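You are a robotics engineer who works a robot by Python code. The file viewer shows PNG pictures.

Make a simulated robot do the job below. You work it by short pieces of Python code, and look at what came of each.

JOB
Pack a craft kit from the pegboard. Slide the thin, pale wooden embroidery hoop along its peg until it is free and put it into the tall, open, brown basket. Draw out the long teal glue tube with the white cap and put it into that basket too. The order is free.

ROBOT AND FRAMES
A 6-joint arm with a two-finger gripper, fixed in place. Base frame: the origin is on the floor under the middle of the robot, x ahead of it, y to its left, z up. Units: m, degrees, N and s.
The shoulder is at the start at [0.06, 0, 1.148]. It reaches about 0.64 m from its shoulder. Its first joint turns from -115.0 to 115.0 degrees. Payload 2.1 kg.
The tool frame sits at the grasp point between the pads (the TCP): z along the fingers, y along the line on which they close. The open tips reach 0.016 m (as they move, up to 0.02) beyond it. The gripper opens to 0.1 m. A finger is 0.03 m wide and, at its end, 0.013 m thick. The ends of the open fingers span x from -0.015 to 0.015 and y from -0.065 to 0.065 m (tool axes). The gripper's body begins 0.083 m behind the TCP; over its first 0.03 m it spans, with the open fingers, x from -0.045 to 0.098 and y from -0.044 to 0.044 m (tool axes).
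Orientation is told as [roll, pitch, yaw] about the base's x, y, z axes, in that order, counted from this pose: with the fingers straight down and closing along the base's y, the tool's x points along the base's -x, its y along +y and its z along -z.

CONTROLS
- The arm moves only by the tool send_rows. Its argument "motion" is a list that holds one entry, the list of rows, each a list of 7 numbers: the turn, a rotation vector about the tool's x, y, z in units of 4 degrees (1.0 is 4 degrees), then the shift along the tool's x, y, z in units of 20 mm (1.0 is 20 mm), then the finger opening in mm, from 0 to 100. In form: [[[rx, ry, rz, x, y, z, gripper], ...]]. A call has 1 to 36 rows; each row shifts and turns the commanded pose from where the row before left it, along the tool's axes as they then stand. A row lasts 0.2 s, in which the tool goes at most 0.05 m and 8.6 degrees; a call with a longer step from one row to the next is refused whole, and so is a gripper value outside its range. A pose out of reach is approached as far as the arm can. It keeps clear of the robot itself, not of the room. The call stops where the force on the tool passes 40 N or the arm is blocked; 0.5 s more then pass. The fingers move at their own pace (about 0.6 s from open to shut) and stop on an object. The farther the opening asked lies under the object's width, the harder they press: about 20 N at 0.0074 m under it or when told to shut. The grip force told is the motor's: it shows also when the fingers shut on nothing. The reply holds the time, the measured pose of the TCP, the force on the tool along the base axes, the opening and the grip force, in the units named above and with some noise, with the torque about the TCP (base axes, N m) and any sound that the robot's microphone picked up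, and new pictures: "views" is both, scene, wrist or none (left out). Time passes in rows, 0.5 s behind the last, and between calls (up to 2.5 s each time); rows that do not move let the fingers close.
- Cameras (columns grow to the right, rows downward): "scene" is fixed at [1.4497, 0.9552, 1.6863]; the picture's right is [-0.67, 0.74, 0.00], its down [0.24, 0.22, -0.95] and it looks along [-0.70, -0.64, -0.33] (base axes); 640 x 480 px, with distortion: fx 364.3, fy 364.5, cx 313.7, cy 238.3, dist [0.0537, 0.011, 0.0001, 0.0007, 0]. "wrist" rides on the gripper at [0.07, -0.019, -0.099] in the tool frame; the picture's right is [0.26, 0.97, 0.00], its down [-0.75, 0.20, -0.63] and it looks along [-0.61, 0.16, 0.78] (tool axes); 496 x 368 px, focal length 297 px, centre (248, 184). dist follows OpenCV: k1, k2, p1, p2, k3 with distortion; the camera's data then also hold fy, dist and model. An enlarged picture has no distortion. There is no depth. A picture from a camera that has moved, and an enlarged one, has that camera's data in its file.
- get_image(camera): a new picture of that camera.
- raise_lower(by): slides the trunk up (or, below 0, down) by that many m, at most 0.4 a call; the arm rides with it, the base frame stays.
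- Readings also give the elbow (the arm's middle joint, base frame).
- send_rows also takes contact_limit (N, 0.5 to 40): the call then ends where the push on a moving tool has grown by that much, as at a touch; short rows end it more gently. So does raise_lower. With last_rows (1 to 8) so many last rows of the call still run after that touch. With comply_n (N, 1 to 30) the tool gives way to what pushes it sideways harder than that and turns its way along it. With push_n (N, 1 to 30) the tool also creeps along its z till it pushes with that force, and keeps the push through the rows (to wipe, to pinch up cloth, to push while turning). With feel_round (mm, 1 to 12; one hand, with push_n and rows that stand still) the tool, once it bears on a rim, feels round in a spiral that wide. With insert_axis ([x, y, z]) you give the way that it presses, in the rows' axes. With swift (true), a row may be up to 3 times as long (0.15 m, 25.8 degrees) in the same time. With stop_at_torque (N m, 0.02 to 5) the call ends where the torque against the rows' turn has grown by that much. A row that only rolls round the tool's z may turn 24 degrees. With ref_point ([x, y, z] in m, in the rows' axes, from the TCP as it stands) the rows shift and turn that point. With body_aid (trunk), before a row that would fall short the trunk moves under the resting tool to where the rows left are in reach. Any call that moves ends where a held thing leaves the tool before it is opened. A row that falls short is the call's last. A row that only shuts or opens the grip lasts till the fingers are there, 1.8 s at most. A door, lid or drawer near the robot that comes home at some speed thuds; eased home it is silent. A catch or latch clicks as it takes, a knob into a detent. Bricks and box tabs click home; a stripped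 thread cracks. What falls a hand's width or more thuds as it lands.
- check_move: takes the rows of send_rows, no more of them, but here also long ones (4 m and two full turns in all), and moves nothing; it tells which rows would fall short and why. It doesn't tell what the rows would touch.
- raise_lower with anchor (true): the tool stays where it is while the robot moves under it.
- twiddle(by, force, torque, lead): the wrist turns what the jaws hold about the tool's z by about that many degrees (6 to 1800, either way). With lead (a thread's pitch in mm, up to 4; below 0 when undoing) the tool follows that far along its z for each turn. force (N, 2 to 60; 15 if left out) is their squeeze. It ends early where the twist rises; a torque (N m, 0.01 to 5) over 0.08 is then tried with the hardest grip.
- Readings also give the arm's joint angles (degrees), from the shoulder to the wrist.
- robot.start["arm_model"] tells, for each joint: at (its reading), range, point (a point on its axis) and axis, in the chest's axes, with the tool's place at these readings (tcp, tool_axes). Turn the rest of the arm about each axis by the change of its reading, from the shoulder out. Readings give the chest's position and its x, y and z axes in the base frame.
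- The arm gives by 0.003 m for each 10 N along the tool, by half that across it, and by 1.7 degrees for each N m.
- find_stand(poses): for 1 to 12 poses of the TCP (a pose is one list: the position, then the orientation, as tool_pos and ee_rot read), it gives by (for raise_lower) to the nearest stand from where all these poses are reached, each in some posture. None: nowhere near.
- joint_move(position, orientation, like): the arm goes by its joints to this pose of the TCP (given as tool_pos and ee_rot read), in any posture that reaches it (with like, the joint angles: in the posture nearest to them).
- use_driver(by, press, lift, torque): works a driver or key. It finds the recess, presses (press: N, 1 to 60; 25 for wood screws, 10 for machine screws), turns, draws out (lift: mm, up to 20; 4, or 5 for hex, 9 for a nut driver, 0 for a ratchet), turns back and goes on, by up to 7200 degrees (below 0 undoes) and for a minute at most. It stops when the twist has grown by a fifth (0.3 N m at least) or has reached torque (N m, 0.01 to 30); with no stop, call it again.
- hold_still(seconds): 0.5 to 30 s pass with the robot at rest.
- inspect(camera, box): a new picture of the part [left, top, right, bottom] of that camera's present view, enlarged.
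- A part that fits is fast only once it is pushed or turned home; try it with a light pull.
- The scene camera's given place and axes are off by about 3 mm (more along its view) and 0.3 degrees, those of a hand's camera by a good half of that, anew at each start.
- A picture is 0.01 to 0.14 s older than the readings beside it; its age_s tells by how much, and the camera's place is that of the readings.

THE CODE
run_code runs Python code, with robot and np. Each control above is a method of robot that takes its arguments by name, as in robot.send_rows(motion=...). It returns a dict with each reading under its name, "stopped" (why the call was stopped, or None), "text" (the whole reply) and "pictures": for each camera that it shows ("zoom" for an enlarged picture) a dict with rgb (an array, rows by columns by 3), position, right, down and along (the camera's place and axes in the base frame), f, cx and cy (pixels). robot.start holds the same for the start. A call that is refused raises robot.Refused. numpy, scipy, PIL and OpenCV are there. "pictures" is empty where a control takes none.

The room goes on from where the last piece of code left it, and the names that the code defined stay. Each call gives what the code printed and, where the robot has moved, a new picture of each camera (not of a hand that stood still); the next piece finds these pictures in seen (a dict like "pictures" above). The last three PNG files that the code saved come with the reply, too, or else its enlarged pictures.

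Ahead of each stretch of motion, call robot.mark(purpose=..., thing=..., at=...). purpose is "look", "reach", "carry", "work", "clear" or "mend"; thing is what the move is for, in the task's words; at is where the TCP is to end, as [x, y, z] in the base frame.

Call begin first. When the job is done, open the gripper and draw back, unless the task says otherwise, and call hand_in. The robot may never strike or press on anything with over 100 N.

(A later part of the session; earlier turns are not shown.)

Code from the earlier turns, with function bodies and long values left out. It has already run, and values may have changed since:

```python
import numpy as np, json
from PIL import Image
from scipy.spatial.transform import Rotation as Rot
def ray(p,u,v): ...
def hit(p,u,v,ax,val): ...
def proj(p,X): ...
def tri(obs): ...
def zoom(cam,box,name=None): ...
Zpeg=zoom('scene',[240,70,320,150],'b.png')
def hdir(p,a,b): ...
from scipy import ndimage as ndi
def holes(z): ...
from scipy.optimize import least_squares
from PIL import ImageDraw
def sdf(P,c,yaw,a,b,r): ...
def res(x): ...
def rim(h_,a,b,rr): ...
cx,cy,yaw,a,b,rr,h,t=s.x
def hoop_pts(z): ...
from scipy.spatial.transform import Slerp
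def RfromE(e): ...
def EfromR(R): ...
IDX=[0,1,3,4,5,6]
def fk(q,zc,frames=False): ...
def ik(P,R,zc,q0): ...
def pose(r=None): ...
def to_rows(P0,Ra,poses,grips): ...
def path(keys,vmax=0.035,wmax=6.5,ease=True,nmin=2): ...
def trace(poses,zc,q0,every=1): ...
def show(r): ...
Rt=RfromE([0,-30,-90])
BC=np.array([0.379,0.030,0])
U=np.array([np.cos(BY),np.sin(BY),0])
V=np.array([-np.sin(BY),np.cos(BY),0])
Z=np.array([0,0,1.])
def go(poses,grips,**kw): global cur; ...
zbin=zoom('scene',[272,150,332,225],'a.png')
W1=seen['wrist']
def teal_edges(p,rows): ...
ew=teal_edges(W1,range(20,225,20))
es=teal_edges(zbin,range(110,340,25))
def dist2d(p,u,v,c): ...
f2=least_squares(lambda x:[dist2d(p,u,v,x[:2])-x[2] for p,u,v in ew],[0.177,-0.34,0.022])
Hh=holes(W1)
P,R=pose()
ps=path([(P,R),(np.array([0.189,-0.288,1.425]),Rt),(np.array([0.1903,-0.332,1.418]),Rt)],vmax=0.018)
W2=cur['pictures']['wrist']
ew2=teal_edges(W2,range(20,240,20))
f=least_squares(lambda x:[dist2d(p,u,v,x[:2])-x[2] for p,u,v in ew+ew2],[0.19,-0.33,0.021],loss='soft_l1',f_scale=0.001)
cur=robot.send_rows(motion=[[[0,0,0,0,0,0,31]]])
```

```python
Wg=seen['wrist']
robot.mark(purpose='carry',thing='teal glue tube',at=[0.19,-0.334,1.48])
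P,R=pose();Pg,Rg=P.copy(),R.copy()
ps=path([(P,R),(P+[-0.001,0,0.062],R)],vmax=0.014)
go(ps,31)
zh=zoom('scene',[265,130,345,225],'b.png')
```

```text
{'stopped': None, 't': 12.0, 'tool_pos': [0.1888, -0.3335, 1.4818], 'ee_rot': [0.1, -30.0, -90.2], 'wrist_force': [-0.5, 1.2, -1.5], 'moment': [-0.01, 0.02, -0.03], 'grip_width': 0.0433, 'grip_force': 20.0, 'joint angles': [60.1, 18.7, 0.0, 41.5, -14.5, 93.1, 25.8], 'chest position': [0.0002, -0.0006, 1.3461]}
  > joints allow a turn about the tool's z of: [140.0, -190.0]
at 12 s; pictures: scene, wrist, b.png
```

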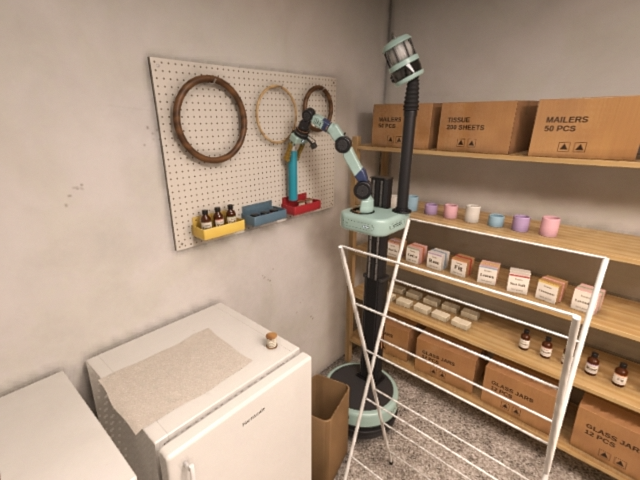

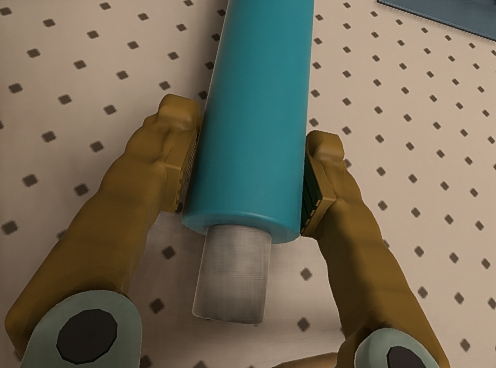

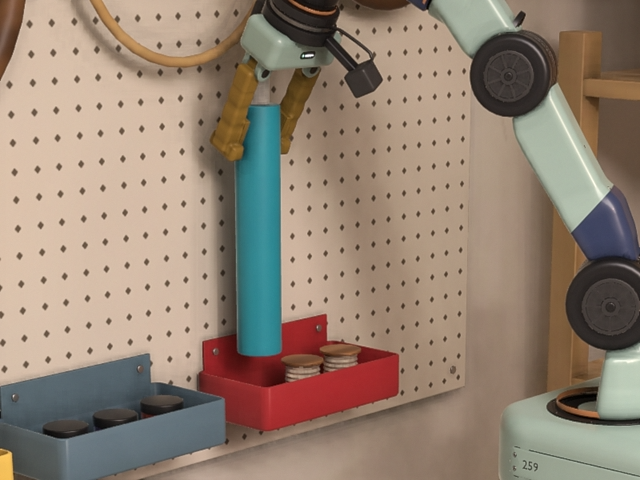

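```python
W3=seen['wrist']
bot=hit(zh,260,351,1,-0.328);print('tube bottom',bot,'below TCP',cur['tool_pos'][2]-bot[2])
P,R=pose()
TP=BC+0.085*U+0.035*V
keys=[(P,R),(np.array([0.222,-0.255,1.478]),RfromE([0,-30,-76])),(np.array([0.375,-0.11,1.35]),RfromE([0,-30,-30])),(TP+1.19*Z,RfromE([0,-30,14.4]))]
ps=path(keys,vmax=0.035,wmax=6)
print(len(ps),TP);trace(ps,1.346,cur['joint angles'],2)
print(robot.check_move(motion=[to_rows(P,R,ps,31)])['text'])
```

```text
tube bottom [ 0.19052594 -0.328       1.27133472] below TCP 0.2104652796212263
20 [0.45262542 0.08503905 0.        ]
0 [ 0.192 -0.324  1.482] [ 59.  16.  45. -14.  92.  26.] 
2 [ 0.214 -0.269  1.479] [ 51.   2.  66. -14.  86.  26.] 
4 [ 0.249 -0.222  1.468] [ 40.  -6.  77. -13.  81.  26.] 
6 [ 0.292 -0.186  1.437] [ 30.  -8.  89. -13.  72.  27.] 
8 [ 0.336 -0.153  1.396] [ 22.  -6.  99. -12.  60.  25.] 
10 [ 0.371 -0.115  1.355] [ 15.  -2. 106. -11.  47.  22.] 
12 [ 0.398 -0.07   1.316] [  8.   3. 112. -10.  36.  18.] 
14 [ 0.421 -0.02   1.275] [  1.  11. 114.  -8.  26.  13.] 
16 [0.44  0.032 1.233] [ -5.  20. 113.  -3.  16.   4.] 
18 [0.451 0.077 1.196] [-10.  30. 110.   7.  11.  -9.] 
19 [0.453 0.085 1.19 ] [-11.  32. 109.   9.  10. -12.] 
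every row is in reach
at 12 s; pictures: scene, wrist
```

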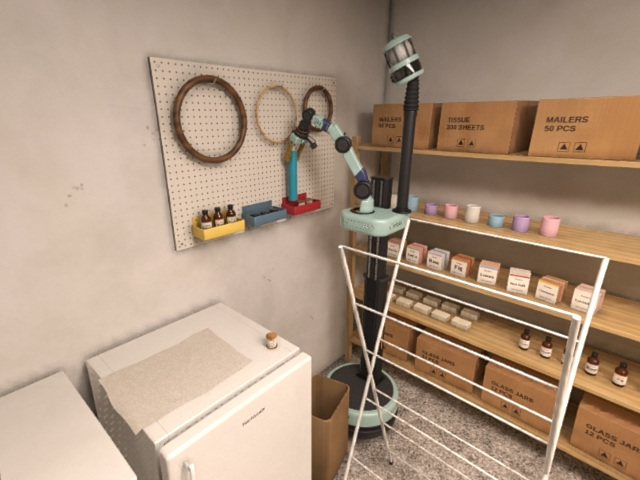

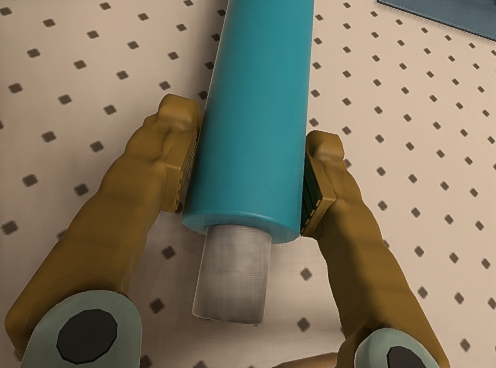

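```python
robot.mark(purpose='carry',thing='teal glue tube',at=[float(TP[0]),float(TP[1]),0.22])
keys[-1]=(TP+1.182*Z,RfromE([0,-30,14.4]))
ps=path(keys,vmax=0.035,wmax=6)
go(ps,31)
assert cur['stopped'] is None and cur['grip_width']>0.04
cur=robot.raise_lower(by=-0.4);show(cur)
zh=zoom('scene',[260,250,440,430],'b.png')
```

```text
{'stopped': None, 't': 16.5, 'tool_pos': [0.4511, 0.0842, 1.1806], 'ee_rot': [-0.2, -30.2, 14.6], 'wrist_force': [-0.1, 0.1, -2.2], 'moment': [-0.01, -0.04, 0.01], 'grip_width': 0.0433, 'grip_force': 19.7, 'joint angles': [-11.4, 33.1, 0.0, 110.2, 11.8, 6.6, -14.5], 'chest position': [0.0005, 0.0007, 1.3482]}
  > joints allow a turn about the tool's z of: [190.0, -160.0]
{'stopped': None, 't': 21.7, 'tool_pos': [0.4505, 0.0837, 0.7807], 'ee_rot': [-0.3, -30.2, 14.6], 'wrist_force': [-0.2, -0.8, -1.6], 'moment': [0.0, -0.02, 0.0], 'grip_width': 0.0433, 'grip_force': 20.4, 'joint angles': [-11.5, 33.7, 0.0, 110.2, 12.6, 6.0, -15.2], 'chest position': [-0.0008, 0.0006, 0.9521]}
at 22 s; pictures: scene, wrist, b.png
```

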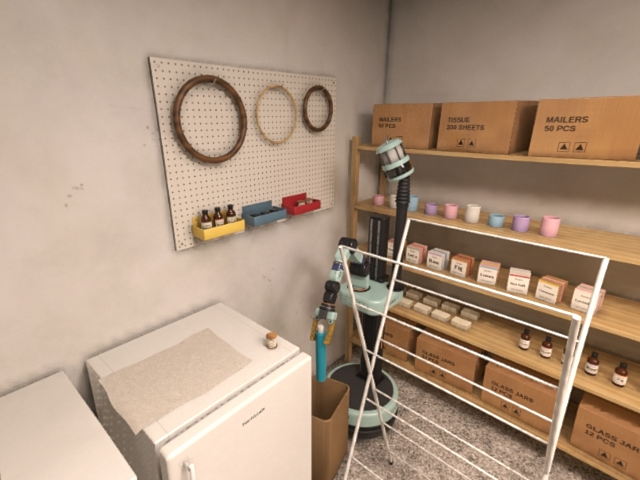

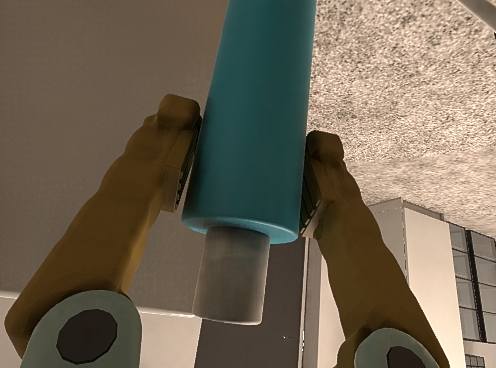

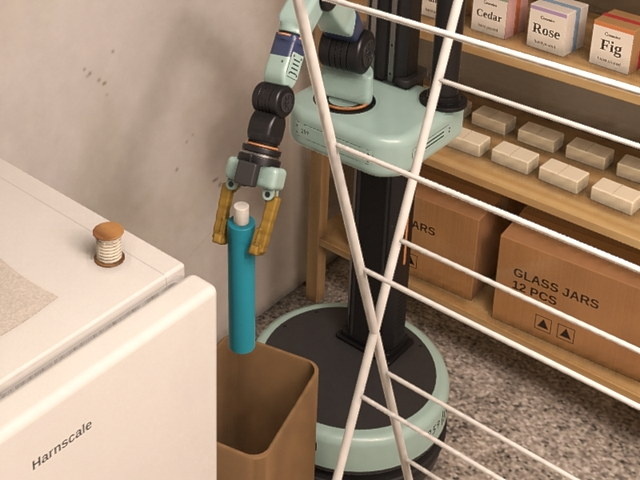

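```python
P,R=pose()
print('pred bottom',proj(zh,P-0.004*U-0.2105*Z),'seen ~ (243,346); pred shoulder',proj(zh,P-0.004*U+0.027*Z))
e1=teal_edges(Wg,range(20,220,40));e2=teal_edges(seen['wrist'],range(20,220,40))
print([(a_[1],b_[1]) for a_,b_ in zip(e1,e2)])
d=np.linalg.norm(proj(zh,P-0.004*U-0.2105*Z)[0]-[243,346]);print(d)
if d<7:
    cur=robot.raise_lower(by=-0.32);show(cur)
    zh=zoom('scene',[280,340,390,440],'b.png')
```

```text
pred bottom [[240.06277206 346.81139468]] seen ~ (243,346); pred shoulder [[240.94081369 222.12301568]]
[(np.float64(229.5), np.float64(226.5)), (np.float64(312.5), np.float64(312.5)), (np.float64(220.5), np.float64(217.5)), (np.float64(309.5), np.float64(307.5)), (np.float64(214.5), np.float64(210.5)), (np.float64(307.5), np.float64(300.5)), (np.float64(205.5), np.float64(205.5)), (np.float64(305.5), np.float64(296.5)), (np.float64(197.5), np.float64(204.5)), (np.float64(302.5), np.float64(295.5))]
3.0472396199585923
{'stopped': None, 't': 26.1, 'tool_pos': [0.4516, 0.0846, 0.4597], 'ee_rot': [-0.3, -30.2, 14.6], 'wrist_force': [-0.6, 0.3, -2.8], 'moment': [0.0, -0.05, 0.03], 'grip_width': 0.0433, 'grip_force': 19.9, 'joint angles': [-11.5, 33.6, 0.0, 110.2, 12.2, 6.1, -14.8], 'chest position': [0.0001, -0.0007, 0.6304]}
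at 26 s; pictures: scene, wrist, b.png
```

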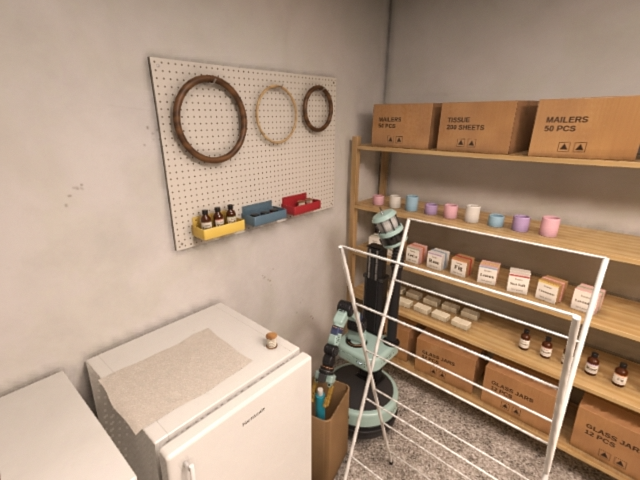

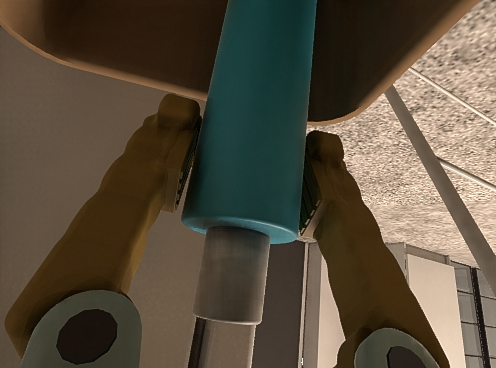

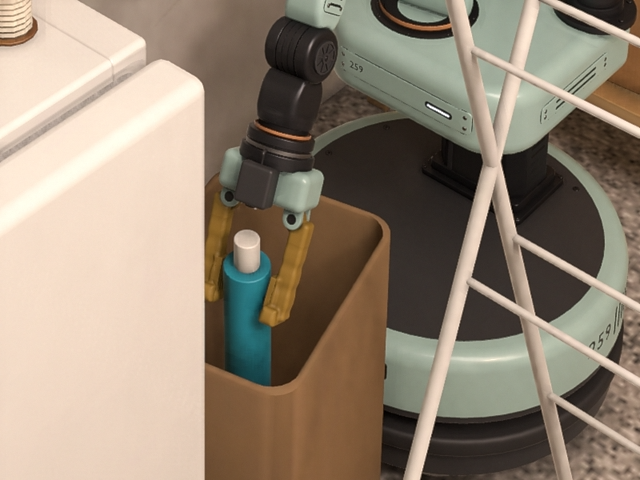

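```python
W4=seen['wrist']
im=np.clip((W4['rgb']/255.)**0.55*255,0,255).astype(np.uint8)
I=Image.fromarray(im).resize((992,736),Image.BICUBIC);d=ImageDraw.Draw(I)
for aa,bb,r_ in ((a,b,rr),(a-t,b-t,rr-t)):
    Q=rim(h,aa,bb,r_)
    Q=np.vstack([np.linspace(Q[i],Q[i+1],10) for i in range(len(Q)-1)])
    ok=(Q-W4['position'])@W4['along']>0.03
    for q_ in proj(W4,Q[ok]): d.ellipse([2*q_[0],2*q_[1],2*q_[0]+2,2*q_[1]+2],fill=(0,255,0))
I.save('a.png')
def uv(X): return np.round([(X-BC)@U,(X-BC)@V,X[2]],4)
for u,v in [(5,25),(50,60),(120,79),(200,99),(325,125),(355,116),(385,91),(430,49),(475,7)]:
    print(uv(hit(W4,u,v,2,0.401)))
print(uv(pose()[0]))
```

```text
[ 0.1071 -0.0921  0.401 ]
[ 0.1258 -0.0783  0.401 ]
[ 0.127 -0.041  0.401]
[0.1269 0.0058 0.401 ]
[0.1212 0.0847 0.401 ]
[0.1057 0.096  0.401 ]
[0.0812 0.0981 0.401 ]
[0.0522 0.0985 0.401 ]
[0.0318 0.0988 0.401 ]
[0.0839 0.0348 0.4597]
at 26 s; pictures: a.png
```

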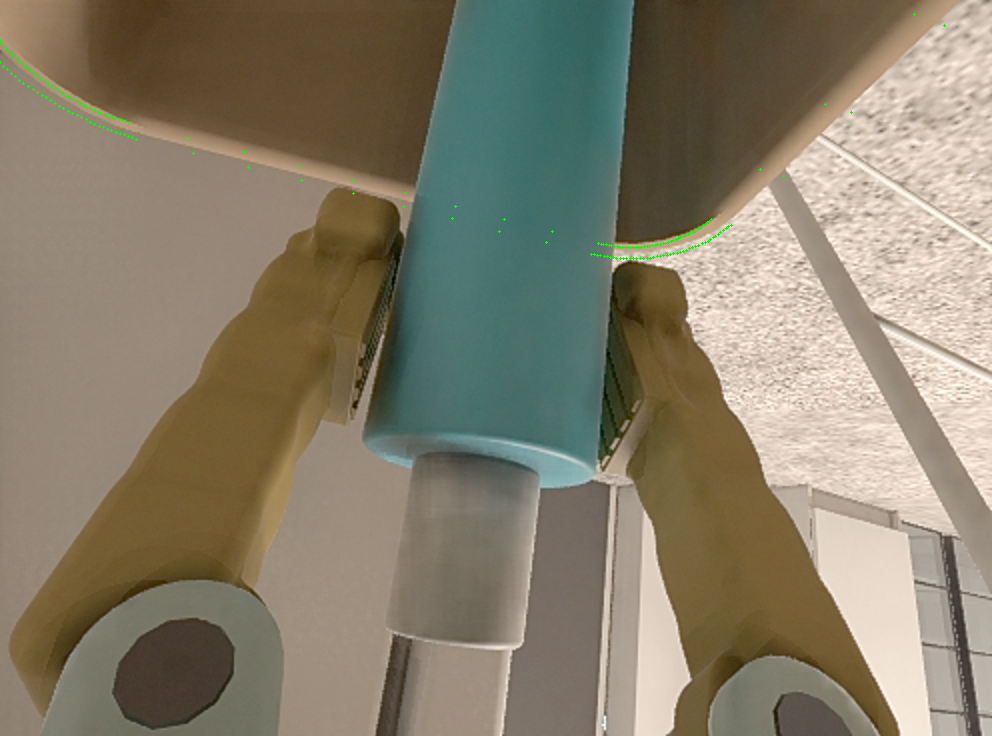

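```python
cur=robot.raise_lower(by=-0.218);show(cur)
assert cur['stopped'] is None
room=-cur['trunk travel left (down, up)'][0];print(room)
cur=robot.raise_lower(by=-min(0.035,room),contact_limit=2.5);show(cur)
zh=zoom('scene',[280,340,390,440],'b.png')
```

```text
{'stopped': None, 't': 29.2, 'tool_pos': [0.4504, 0.0845, 0.2422], 'ee_rot': [-0.3, -30.2, 14.6], 'wrist_force': [0.1, 0.2, -2.2], 'moment': [0.01, 0.01, 0.0], 'grip_width': 0.0433, 'grip_force': 19.7, 'joint angles': [-11.5, 33.7, 0.0, 110.2, 12.4, 6.1, -15.0], 'chest position': [-0.0003, 0.0002, 0.4124]}
0.045
{'stopped': 'the force on the tool changed by as much as was asked; the commanded pose is now the measured one', 't': 31.3, 'tool_pos': [0.4499, 0.0846, 0.2227], 'ee_rot': [-0.2, -30.2, 14.5], 'wrist_force': [0.9, -0.7, -2.8], 'moment': [0.03, -0.02, -0.03], 'grip_width': 0.0433, 'grip_force': 20.1, 'joint angles': [-11.5, 33.3, 0.0, 110.1, 11.6, 6.5, -14.1], 'chest position': [-0.0003, 0.0002, 0.3917]}
  > stopped: the force on the tool changed by as much as was asked; the commanded pose is now the measured one
at 31 s; pictures: scene, wrist, b.png
```

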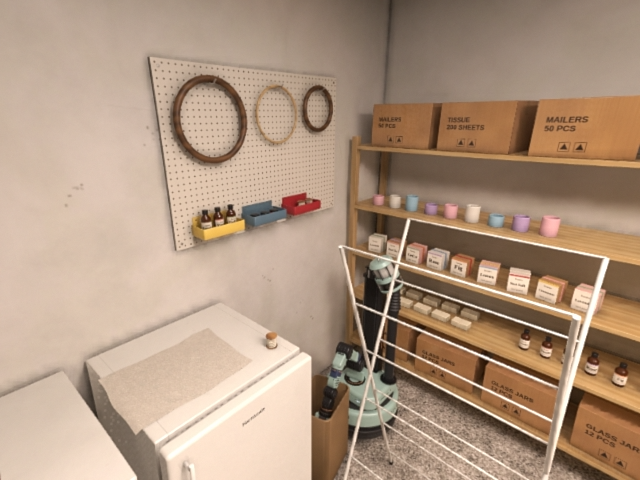

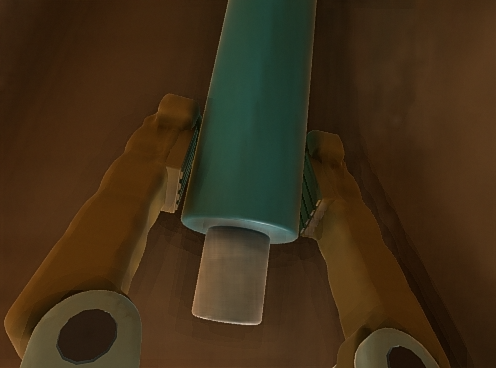

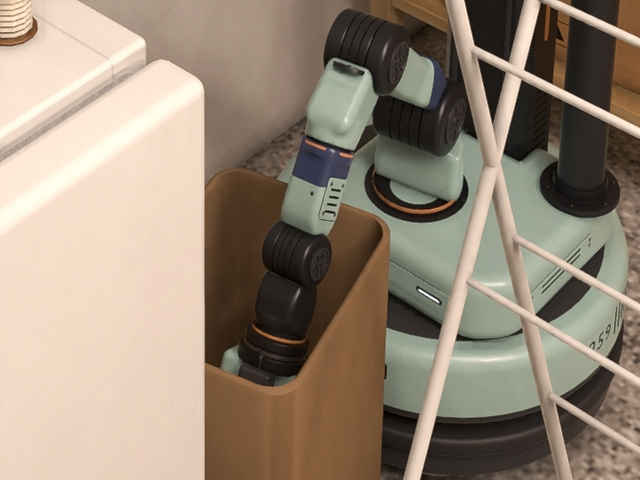

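```python
cur=robot.hold_still(seconds=0.6);show(cur)
```

```text
{'stopped': None, 't': 31.9, 'tool_pos': [0.4498, 0.0845, 0.2231], 'ee_rot': [-0.2, -30.2, 14.6], 'wrist_force': [0.0, 0.4, -2.5], 'moment': [0.01, 0.02, 0.01], 'grip_width': 0.0433, 'grip_force': 19.9, 'joint angles': [-11.5, 33.2, 0.0, 110.1, 11.6, 6.6, -14.1], 'chest position': [-0.0003, 0.0002, 0.3917]}
  > mean force: [-0.05, -0.1, -1.95]
at 32 s; pictures: scene, wrist
```

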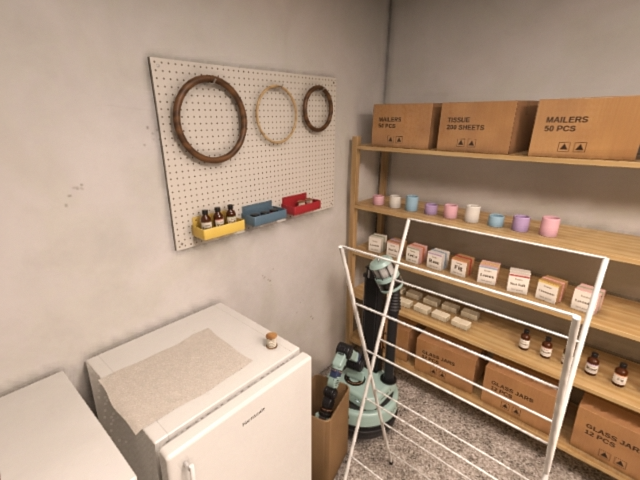

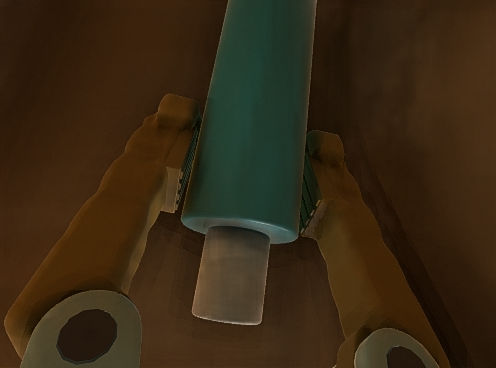

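```python
P,R=pose()
ps=[(P-0.0015*Z*(i+1),R) for i in range(7)]
go(ps,31,contact_limit=3.5)
```

```text
{'stopped': "stopped in row 2: the force on the tool changed by as much as was asked; the commanded pose now lies on the row's line, as far along as the tool got", 't': 32.9, 'tool_pos': [0.4497, 0.0843, 0.2226], 'ee_rot': [-0.2, -30.2, 14.6], 'wrist_force': [-0.6, -0.4, 0.7], 'moment': [-0.01, -0.02, 0.0], 'grip_width': 0.0433, 'grip_force': 19.4, 'joint angles': [-11.4, 33.3, 0.0, 110.2, 11.9, 6.5, -14.5], 'chest position': [-0.0004, 0.0002, 0.3917]}
  > joints allow a turn about the tool's z of: [190.0, -160.0]
  > stopped in row 2: the force on the tool changed by as much as was asked; the commanded pose now lies on the row's line, as far along as the tool got
at 33 s; pictures: scene, wrist
```

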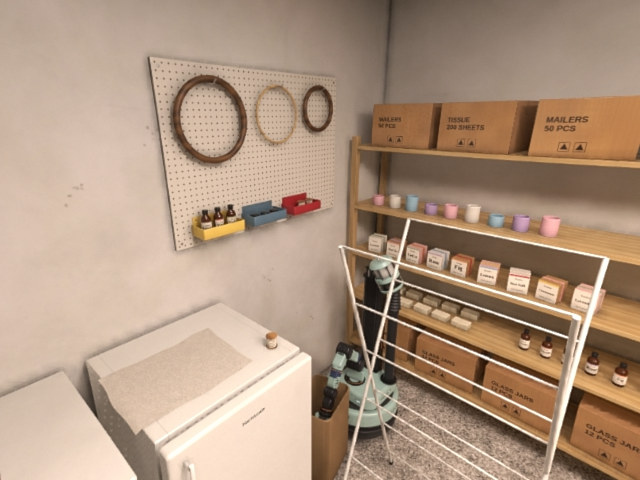

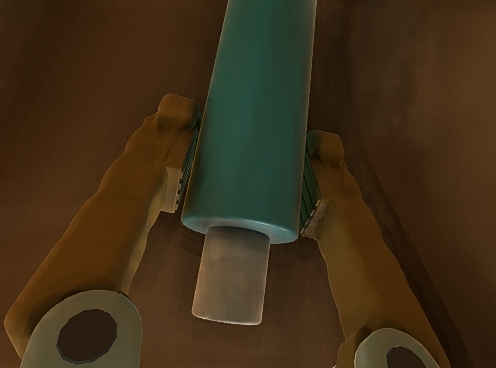

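```python
robot.mark(purpose='clear',thing='teal glue tube',at=[0.45,0.084,0.62])
cur=robot.send_rows(motion=[[[0,0,0,0,0,0,60]]],views='wrist');show(cur)
# plan the hoop grasp meanwhile
A_=np.radians(20)
zt=np.array([0,-np.sin(A_),np.cos(A_)]);xt=np.array([1.,0,0]);Rh=np.stack([xt,np.cross(zt,xt),zt],1)
HB=np.array([0.2535,-0.352,1.552])
for zc in (1.12,1.15,1.19,1.25):
    for X in (HB-0.07*zt,HB,HB+[0,0.07,0.025]):
        for q6 in (-90,90):
            qq,e=ik(X,Rh,zc,[50,30,0,60,0,-70,q6])
            if e<1e-3 and abs(qq[6])<180 and abs(qq[4])<100: print(zc,X.round(3),qq[IDX].round(0),round(e,4));break
```

```text
{'stopped': None, 't': 33.7, 'tool_pos': [0.4498, 0.0844, 0.2226], 'ee_rot': [-0.2, -30.2, 14.6], 'wrist_force': [0.4, -0.1, 0.9], 'moment': [0.0, 0.02, 0.0], 'grip_width': 0.0598, 'grip_force': 0.0, 'joint angles': [-11.4, 33.3, 0.0, 110.2, 11.9, 6.5, -14.5], 'chest position': [-0.0004, 0.0002, 0.3917]}
  > mean force: [-0.42, 0.33, 0.13]
  > joints allow a turn about the tool's z of: [190.0, -160.0]
1.12 [ 0.254 -0.328  1.486] [ 53.  24.  82.  12. -90.  54.] 0.0
1.12 [ 0.254 -0.352  1.552] [ 55.  33.  50.  12. -66.  52.] 0.0
1.12 [ 0.254 -0.282  1.577] [ 47.  15.  70.  14. -71.  44.] 0.0
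1.15 [ 0.254 -0.328  1.486] [ 53.  26.  88.  12. -97.  56.] 0.0
1.15 [ 0.254 -0.352  1.552] [ 55.  30.  62.  12. -76.  54.] 0.0
1.15 [ 0.254 -0.282  1.577] [ 47.  14.  81.  14. -80.  46.] 0.0
1.19 [ 0.254 -0.328  1.486] [  53.   30.   94.   13. -107.   58.] 0.0
1.19 [ 0.254 -0.352  1.552] [ 55.  30.  74.  11. -87.  56.] 0.0
1.19 [ 0.254 -0.282  1.577] [ 47.  14.  92.  13. -90.  49.] 0.0
1.25 [ 0.254 -0.328  1.486] [  53.   38.   98.   14. -119.   61.] 0.0
1.25 [ 0.254 -0.352  1.552] [  55.   34.   84.   12. -101.   59.] 0.0
1.25 [ 0.254 -0.282  1.577] [  47.   18.  103.   14. -106.   53.] 0.0
at 34 s; pictures: scene, wrist
```

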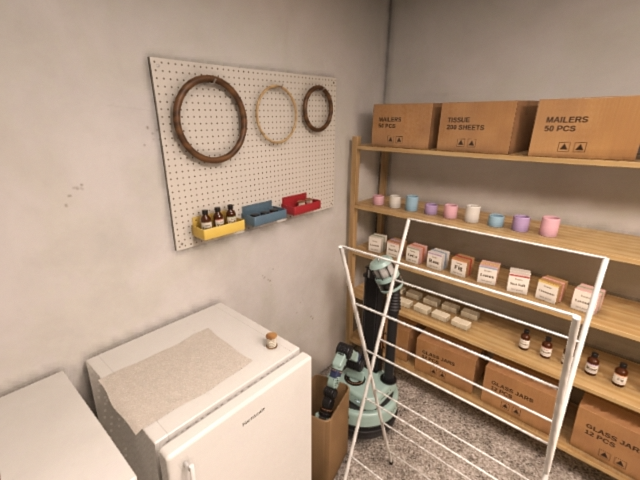

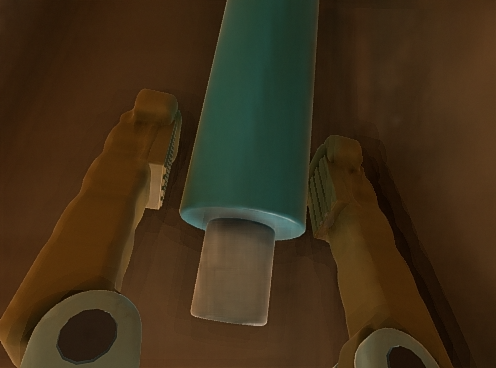

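```python
Wa=cur['pictures']['wrist'];Wb=seen['wrist'];Wc=robot.get_image(camera='wrist')['pictures']['wrist']
def bright(p,g=0.55): return np.clip((p['rgb']/255.)**g*255,0,255).astype(np.uint8)
Image.fromarray(np.hstack([bright(Wa),bright(Wb),bright(Wc)])).save('a.png')
def green_edges(p,rows):
    im=ndi.gaussian_filter(p['rgb'].astype(float),(1,1,0));m=(im[...,1]-im[...,0]>0)
    l,n=ndi.label(m);m=l==np.argmax(np.bincount(l.ravel())[1:])+1
    return [(p,u_,v) for v in rows for u_ in (np.nonzero(m[v])[0][0]-0.5,np.nonzero(m[v])[0][-1]+0.5)]
def fit_tube(E,z0):
    def rs(x):
        c=np.array([x[0],x[1],z0]);ax=np.array([x[2],x[3],1.]);o=[]
        for p,u,v in E:
            o_,d=ray(p,u,v);n=np.cross(d,ax);n/=np.linalg.norm(n);o.append(abs(n@(c-o_))-0.0201)
        return o
    return least_squares(rs,[0.447,0.084,0,0],loss='soft_l1',f_scale=0.0005).x
for w in (Wa,Wb,Wc): print(fit_tube(green_edges(w,range(10,200,15)),0.22).round(4))
```

```text
[ 0.3591  0.0204 -0.0248 -0.0058]
[ 0.358   0.0197 -0.0016  0.0082]
[0.3576 0.0195 0.0052 0.0125]
at 35 s; pictures: a.png
```

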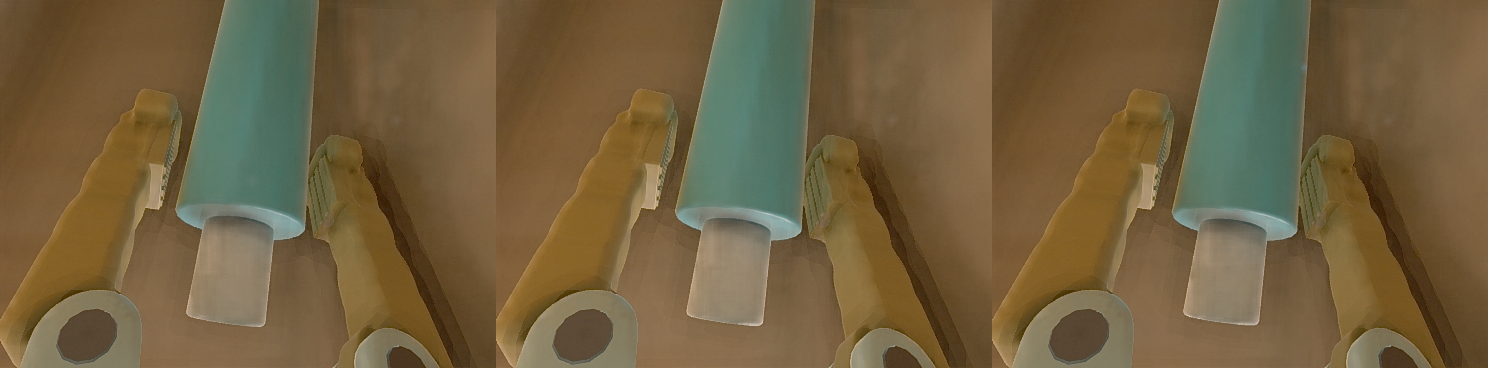

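```python
cur=robot.raise_lower(by=0.4);show(cur)
assert cur['stopped'] is None
robot.mark(purpose='reach',thing='pale wooden embroidery hoop',at=[0.2535,-0.352,1.55])
cur=robot.raise_lower(by=0.33);show(cur)
zc=cur['chest position'][2]
# hoop as the wrist camera saw it while the tube was lifted
Image.fromarray(W3['rgb'][318:368,250:370]).resize((960,400),Image.BICUBIC).save('a.png')
```

```text
{'stopped': None, 't': 40.0, 'tool_pos': [0.4508, 0.0846, 0.6202], 'ee_rot': [-0.2, -30.2, 14.6], 'wrist_force': [-0.3, 0.0, -0.4], 'moment': [-0.01, -0.01, 0.01], 'grip_width': 0.0598, 'grip_force': 0.1, 'joint angles': [-11.5, 33.1, 0.0, 110.0, 11.3, 6.8, -13.9], 'chest position': [0.0004, -0.0002, 0.7874]}
{'stopped': None, 't': 44.6, 'tool_pos': [0.4503, 0.084, 0.9507], 'ee_rot': [-0.3, -30.2, 14.6], 'wrist_force': [-0.1, -0.5, 0.3], 'moment': [0.04, 0.01, -0.02], 'grip_width': 0.0598, 'grip_force': 0.0, 'joint angles': [-11.5, 33.5, 0.0, 110.3, 12.3, 6.1, -14.9], 'chest position': [0.0005, 0.0009, 1.1215]}
at 45 s; pictures: scene, wrist, a.png
```

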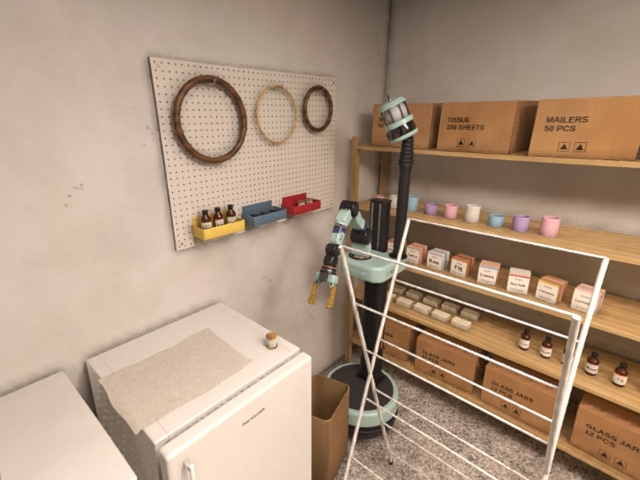

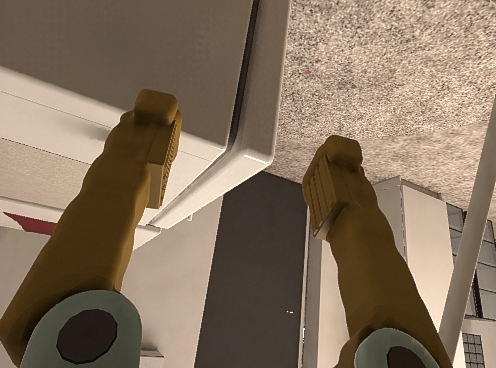

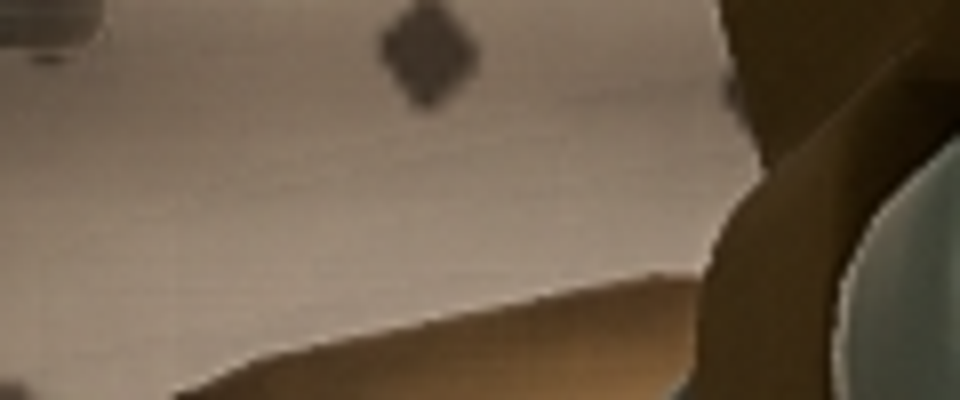

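```python
def smooth(s,a_,b_):
    x=np.clip((s-a_)/(b_-a_),0,1);return x*x*(3-2*x)
def jpath(q0,q1,zc,win,Pend=None,Rend=None,vmax=0.042,wmax=7.5):
    P0,Ra=pose();q0=np.array(q0,float)
    ss=np.linspace(0,1,400)
    Q=np.array([q0+(q1-q0)*np.array([smooth(s,*win.get(i,(0,1))) for i in range(7)]) for s in ss])
    F=[fk(q,zc) for q in Q]
    dP=P0-F[0][0];dR=Rot.from_matrix(Ra@F[0][1].T).as_rotvec()
    PP=np.array([f[0]+dP*(1-s) for f,s in zip(F,ss)]);RR=Rot.from_matrix([Rot.from_rotvec(dR*(1-s)).as_matrix()@f[1] for f,s in zip(F,ss)])
    c=np.maximum(np.linalg.norm(np.diff(PP,axis=0),axis=1)/vmax,np.degrees((RR[:-1].inv()*RR[1:]).magnitude())/wmax);C=np.r_[0,np.cumsum(c+1e-9)]
    n=int(np.ceil(C[-1]+2));w=np.ones(n);w[0]=w[-1]=0.3;w[1]=w[-2]=0.7
    ts=np.clip(np.interp(np.cumsum(w)/w.sum()*C[-1],C,ss),0,1)
    sl=Slerp(ss,RR)
    return [(np.array([np.interp(t_,ss,PP[:,k]) for k in range(3)]),sl(t_).as_matrix()) for t_ in ts],np.array([[np.interp(t_,ss,Q[:,k]) for k in range(7)] for t_ in ts])
HANDPTS=np.array([[x,y,z] for x in (-0.015,0.015) for y in (-0.04,0.04) for z in (0.02,)]+[[x,y,z] for x in (-0.05,0.1) for y in (-0.048,0.048) for z in (-0.083,-0.13)])
HB=np.array([0.256,-0.351,1.552])
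PRE=HB-0.06*zt+[0,0.008,0]
q1,e=ik(PRE,Rh,zc,[53,24,0,82,12,-90,54]);print(PRE,q1.round(0),e)
ps,Q=jpath(cur['joint angles'],q1,zc,{0:(0.12,1),5:(0,0.85),6:(0.1,1),3:(0,0.9)})
for (p,R),q in zip(ps,Q):
    hp=p+HANDPTS@R.T;print(p.round(3),q[IDX].round(0),'miny %.3f maxx %.3f'%(hp[:,1].min(),hp[:,0].max()))
P,R=pose();print(len(ps),robot.check_move(motion=[to_rows(P,R,ps,30)])['text'])
```

```text
[ 0.256      -0.32247879  1.49561844] [ 52.  23.   0.  81.  12. -89.  53.] 6.321550177768032e-08
[0.459 0.084 0.957] [-12.  33. 110.  12.   4. -15.] miny 0.001 maxx 0.491
[0.477 0.085 0.972] [-11.  33. 109.  12.   1. -15.] miny 0.002 maxx 0.510
[0.502 0.08  0.995] [-11.  33. 107.  12.  -4. -14.] miny 0.003 maxx 0.534
[0.524 0.068 1.02 ] [ -9.  32. 106.  12.  -9. -12.] miny -0.001 maxx 0.554
[0.542 0.053 1.045] [ -8.  32. 105.  12. -14. -10.] miny -0.006 maxx 0.570
[0.558 0.035 1.071] [ -6.  31. 103.  12. -19.  -8.] miny -0.017 maxx 0.583
[0.571 0.015 1.098] [ -4.  31. 102.  12. -23.  -5.] miny -0.035 maxx 0.597
[ 0.58  -0.008  1.125] [ -2.  31. 101.  12. -27.  -3.] miny -0.056 maxx 0.607
[ 0.585 -0.031  1.153] [  1.  30. 100.  12. -32.  -0.] miny -0.077 maxx 0.613
[ 0.587 -0.056  1.182] [  3.  30.  99.  12. -36.   2.] miny -0.101 maxx 0.614
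[ 0.585 -0.082  1.211] [  6.  30.  97.  12. -41.   5.] miny -0.128 maxx 0.615
[ 0.579 -0.108  1.239] [  8.  29.  96.  12. -45.   8.] miny -0.154 maxx 0.611
[ 0.57  -0.133  1.268] [ 11.  29.  95.  12. -49.  10.] miny -0.180 maxx 0.603
[ 0.556 -0.158  1.296] [ 14.  28.  93.  12. -54.  13.] miny -0.205 maxx 0.589
[ 0.538 -0.183  1.323] [ 16.  28.  92.  12. -58.  16.] miny -0.230 maxx 0.572
[ 0.517 -0.206  1.35 ] [ 19.  27.  91.  12. -62.  20.] miny -0.252 maxx 0.550
[ 0.492 -0.226  1.375] [ 23.  27.  90.  12. -67.  23.] miny -0.273 maxx 0.525
[ 0.465 -0.245  1.399] [ 26.  27.  88.  12. -71.  26.] miny -0.291 maxx 0.511
[ 0.434 -0.261  1.421] [ 29.  26.  87.  12. -75.  30.] miny -0.307 maxx 0.494
[ 0.401 -0.275  1.441] [ 33.  26.  86.  12. -79.  34.] miny -0.321 maxx 0.472
[ 0.366 -0.286  1.459] [ 37.  25.  84.  12. -83.  38.] miny -0.331 maxx 0.448
[ 0.33  -0.295  1.475] [ 41.  25.  83.  12. -86.  42.] miny -0.340 maxx 0.420
[ 0.293 -0.306  1.488] [ 46.  24.  82.  12. -89.  47.] miny -0.350 maxx 0.389
[ 0.267 -0.317  1.494] [ 50.  23.  81.  12. -89.  51.] miny -0.362 maxx 0.366
[ 0.256 -0.322  1.496] [ 52.  23.  81.  12. -89.  53.] miny -0.367 maxx 0.356
25 every row is in reach
at 45 s; pictures: scene, wrist
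```

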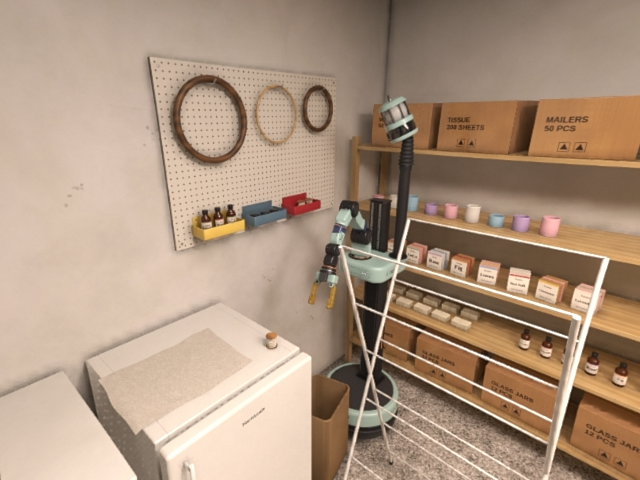

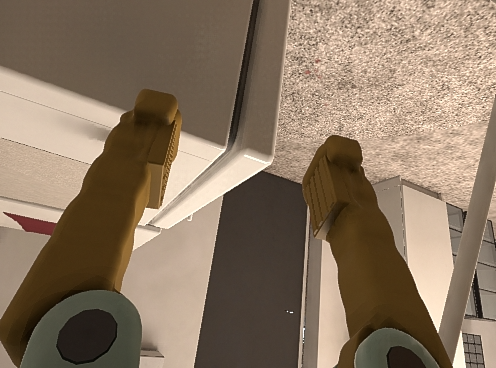

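```python
PRE=HB-0.052*zt+[0,0.008,0]
q1,e=ik(PRE,Rh,zc,[53,24,0,82,12,-90,54])
ps,Q=jpath(cur['joint angles'],q1,zc,{0:(0.12,1),5:(0,0.85),6:(0.1,1),3:(0,0.9)})
go(ps,np.clip(np.linspace(60,16,len(ps)),27,60))
print(PRE,EfromR(Rh))
zh=zoom('scene',[245,120,335,200],'b.png')
```

```text
{'stopped': None, 't': 50.2, 'tool_pos': [0.2557, -0.3265, 1.5043], 'ee_rot': [160.1, -0.2, -179.9], 'wrist_force': [0.2, -0.4, -0.7], 'moment': [0.01, 0.04, 0.01], 'grip_width': 0.0267, 'grip_force': 0.1, 'joint angles': [52.2, 23.6, 0.0, 78.1, 11.9, -85.8, 53.1], 'chest position': [0.0004, 0.0007, 1.1215]}
  > joints allow a turn about the tool's z of: [120.0, -220.0]
[ 0.256      -0.32521495  1.50313598] [160.   0. 180.]
at 50 s; pictures: scene, wrist, b.png
```

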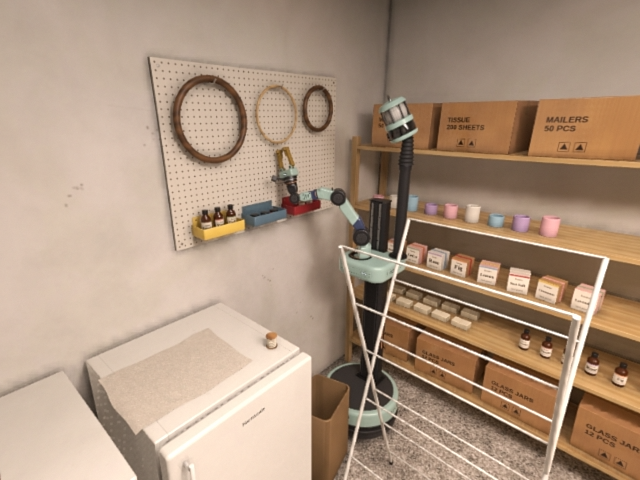

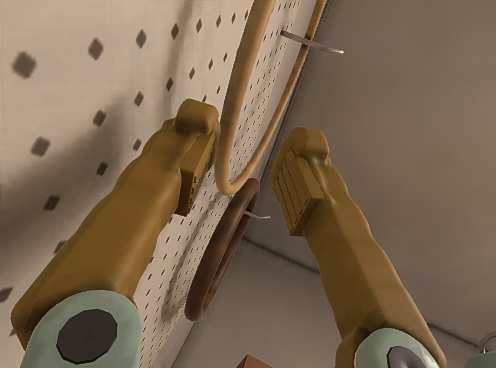

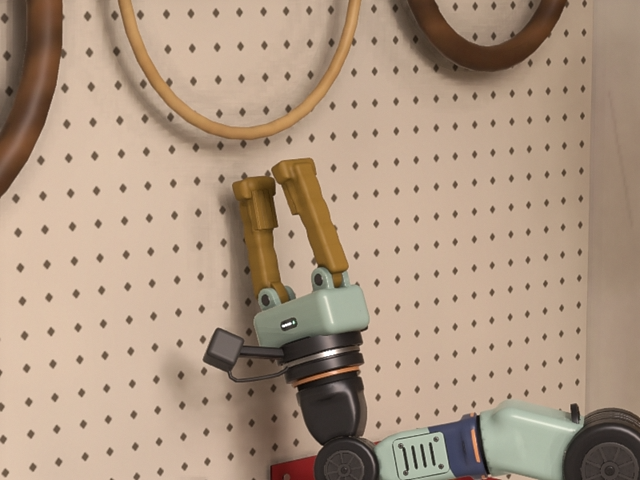

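```python
W5=seen['wrist'];print(W5['position'])
Zg=zoom('wrist',[170,0,370,220],'a.png');print(Zg['rgb'].shape)
Zp=zoom('wrist',[262,12,358,76],'b.png')
hs=np.array([(24,65),(96,48),(141,38),(41,146),(99,118),(138,101),(174,31),(199,25),(218,21),(171,86)])
for y in (-0.380,-0.383,-0.386): print(y,[tuple(hit(W5,u,v,1,y)[[0,2]].round(4).tolist()) for u,v in hs])
```

```text
[ 0.3261 -0.3101  1.4047]
(368, 496, 3)
-0.38 [(0.2897, 1.4593), (0.29, 1.4835), (0.29, 1.5062), (0.2657, 1.4595), (0.2657, 1.4831), (0.2649, 1.5057), (0.2898, 1.5294), (0.29, 1.5529), (0.2899, 1.5759), (0.2643, 1.5318)]
-0.383 [(0.2882, 1.4616), (0.2884, 1.4868), (0.2884, 1.5105), (0.2631, 1.4618), (0.2631, 1.4865), (0.2623, 1.51), (0.2883, 1.5348), (0.2885, 1.5593), (0.2883, 1.5833), (0.2616, 1.5372)]
-0.386 [(0.2866, 1.464), (0.2869, 1.4902), (0.2869, 1.5149), (0.2605, 1.4642), (0.2605, 1.4899), (0.2596, 1.5144), (0.2867, 1.5402), (0.2869, 1.5656), (0.2868, 1.5906), (0.259, 1.5427)]
at 50 s; pictures: a.png, b.png
```

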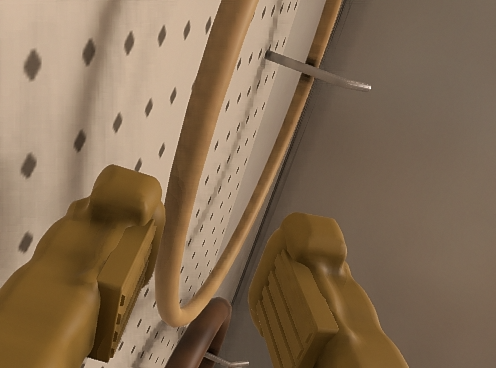

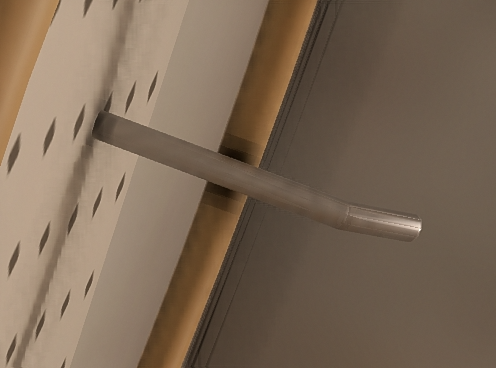

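```python
cl=[(238,5),(221,55),(203,105),(189,155),(178,205),(170,250),(168,290),(178,315),(200,297),(230,250),(260,195),(288,130),(315,55),(333,5)]
th=np.linspace(0,2*np.pi,2000)
def circ(x,rad=0.12):
    c=np.array(x[:3]);ex=np.array([1,x[3],0.]);ez=np.array([0,x[4],1.])
    return c+rad*(np.outer(np.cos(th),ex/np.linalg.norm(ex))+np.outer(np.sin(th),ez/np.linalg.norm(ez)))
def dray(p,u,v,C):
    o,d=ray(p,u,v);return np.linalg.norm(np.cross(C-o,d),axis=1).min()
m=hoop_pts(Zpeg);from skimage.morphology import skeletonize
```

```text
Traceback (most recent call last):
  File "code28", line 8, in <module>
    m=hoop_pts(Zpeg);from skimage.morphology import skeletonize
                     ^^^^^^^^^^^^^^^^^^^^^^^^^^^^^^^^^^^^^^^^^^
ModuleNotFoundError: No module named 'skimage'
at 50 s; pictures: none, as the robot has not moved
```

```python
cl=[(238,5),(221,55),(203,105),(189,155),(178,205),(170,250),(168,290),(178,315),(200,297),(230,250),(260,195),(288,130),(315,55),(333,5)]
th=np.linspace(0,2*np.pi,4000)
def circ(x,rad=0.12):
    c=np.array(x[:3]);ex=np.array([1,x[3],0.]);ez=np.array([0,x[4],1.])
    return c+rad*(np.outer(np.cos(th),ex/np.linalg.norm(ex))+np.outer(np.sin(th),ez/np.linalg.norm(ez)))
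def dray(p,u,v,C):
    o,d=ray(p,u,v);return np.linalg.norm(np.cross(C-o,d),axis=1).min()
sc_pts=[hit(Zpeg,*proj(Zpeg,[0.2547+0.1201*np.cos(k),-0.354,1.6718+0.1201*np.sin(k)])[0],1,-0.354) for k in np.linspace(0,6.28,12,endpoint=False)]
sc_uv=proj(Zpeg,np.array(sc_pts))
def rs(x):
    C=circ(x);return [dray(Zg,u,v,C) for u,v in cl]+[0.3*dray(Zpeg,u,v,C) for u,v in sc_uv]+[0.01*x[3],0.01*x[4]]
f=least_squares(rs,[0.257,-0.351,1.672,0,0],diff_step=None,x_scale=[.01,.01,.01,.1,.1]);print(f.x.round(4),np.round(f.fun*1000,1))
HC=f.x[:3]
root=hit(Zp,99,126,1,-0.384);print('root',root)
for zz in (1.783,): print('root@z',hit(Zp,99,126,2,zz),'hoop cross',hit(Zp,231,173,2,zz),'bend',hit(Zp,345,217,2,zz),'tip',hit(Zp,420,229,2,zz+0.014))
# finger tip outer corners in the tool frame
P,R=pose()
for nm,uv_ in dict(L_outer=(93,185),L_inner=(160,190),R_inner=(283,222),R_outer=(343,235)).items():
    o,d=ray(Zg,*uv_);o=R.T@(o-P);d=R.T@d;print(nm,(o+d*(0.017-o[2])/d[2]).round(4))
I=Image.fromarray(Zg['rgb']);d=ImageDraw.Draw(I);C=circ(f.x)[::40];C=C[(C-Zg['position'])@Zg['along']>0.03]
for q_ in proj(Zg,C): d.ellipse([q_[0]-1,q_[1]-1,q_[0]+1,q_[1]+1],fill=(0,255,0))
I.save('a.png')
```

```text
[ 2.5720e-01 -3.5360e-01  1.6726e+00  4.4000e-03  1.4000e-03] [0.1 0.1 0.4 0.3 0.1 0.3 0.7 0.2 0.6 0.8 0.7 0.5 0.6 0.1 0.3 0.4 0.4 0.2
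 0.1 0.4 0.5 0.6 0.5 0.3 0.  0.2 0.  0. ]
root [ 0.25915741 -0.384       1.77813983]
root@z [ 0.25828618 -0.38496178  1.783     ] hoop cross [ 0.25870909 -0.35307299  1.783     ] bend [ 0.25842803 -0.32581028  1.783     ] tip [ 0.25899718 -0.30960857  1.797     ]
L_outer [ 0.0103 -0.0331  0.017 ]
L_inner [ 0.0133 -0.0166  0.017 ]
R_inner [0.0127 0.0165 0.017 ]
R_outer [0.0131 0.0334 0.017 ]
at 50 s; pictures: a.png
```

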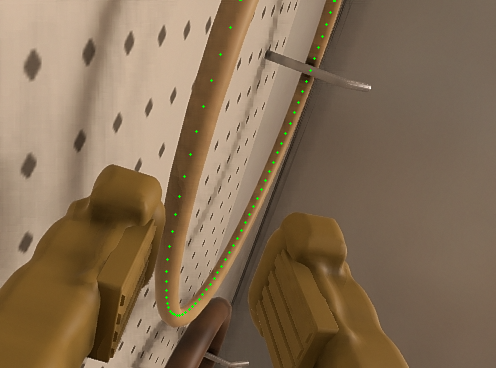

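```python
robot.mark(purpose='reach',thing='pale wooden embroidery hoop',at=[0.2572,-0.3435,1.5505])
P,R=pose()
ps=path([(P,R),(np.array([0.2572,-0.342,1.526]),Rh),(np.array([0.2572,-0.3435,1.5505]),Rh)],vmax=0.005,ease=False)
go(ps,24,contact_limit=5)
Zg2=zoom('wrist',[150,0,370,260],'a.png')
zh=zoom('scene',[245,70,335,190],'b.png')
```

```text
{'stopped': None, 't': 52.7, 'tool_pos': [0.2573, -0.3421, 1.5489], 'ee_rot': [159.8, 0.3, -180.0], 'wrist_force': [1.0, 0.1, 0.4], 'moment': [-0.02, 0.04, 0.01], 'grip_width': 0.0239, 'grip_force': 0.1, 'joint angles': [53.5, 29.9, 0.0, 54.6, 13.0, -68.8, 50.6], 'chest position': [0.0004, 0.0008, 1.1215]}
  > joints allow a turn about the tool's z of: [120.0, -220.0]
at 53 s; pictures: scene, wrist, a.png, b.png
```

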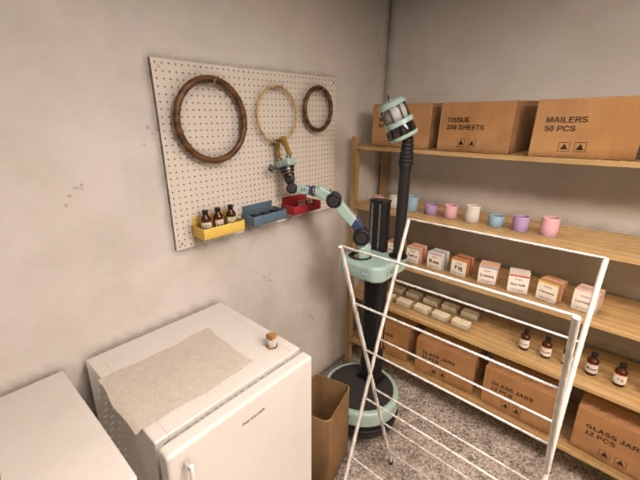

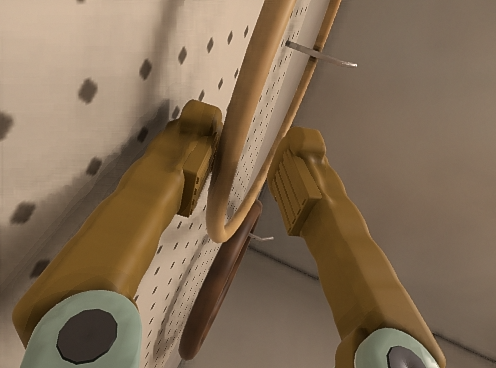

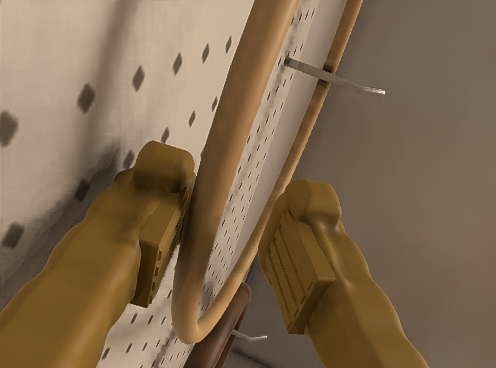

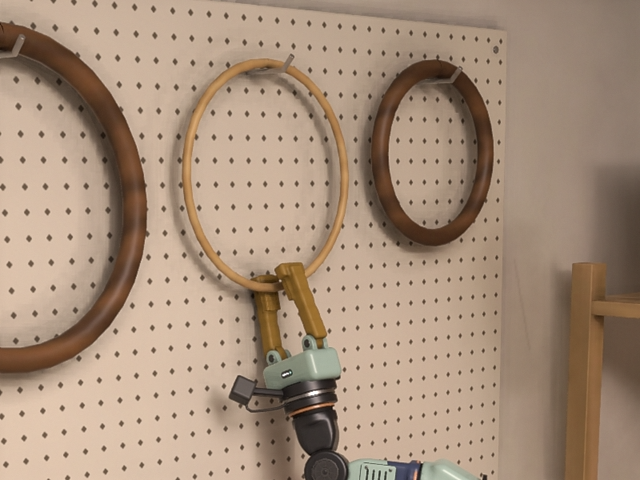

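```python
P,R=pose()
for nm,uv_ in dict(padfar=(292,210),padnear=(335,278),padfar_in=(276,218),padnear_in=(318,284)).items():
    o,d=ray(Zg2,*uv_);o=R.T@(o-P);d=R.T@d;print(nm,(o+d*(0.012-o[0])/d[0]).round(4))
rows=to_rows(P,R,[(P+[0,0,0.002],R),(P+[0,0,0.0035],R)],[22,16])+[[0,0,0,0,0,0,0]]
cur=robot.send_rows(motion=[rows]);show(cur)
Zg3=zoom('wrist',[150,0,370,260],'a.png')
zh=zoom('scene',[245,70,335,190],'b.png')
```

```text
padfar [0.012  0.0145 0.0057]
padnear [ 0.012   0.0222 -0.0215]
padfar_in [ 0.012   0.0092 -0.0006]
padnear_in [ 0.012   0.0172 -0.025 ]
{'stopped': None, 't': 53.6, 'tool_pos': [0.2581, -0.3439, 1.5537], 'ee_rot': [159.7, 0.3, -180.0], 'wrist_force': [0.3, 0.5, 0.4], 'moment': [-0.04, -0.01, -0.02], 'grip_width': 0.0002, 'grip_force': 15.0, 'joint angles': [53.5, 30.2, 0.0, 53.1, 13.1, -67.5, 50.3], 'chest position': [0.0003, 0.0008, 1.1215]}
  > joints allow a turn about the tool's z of: [120.0, -220.0]
at 54 s; pictures: scene, wrist, a.png, b.png
```

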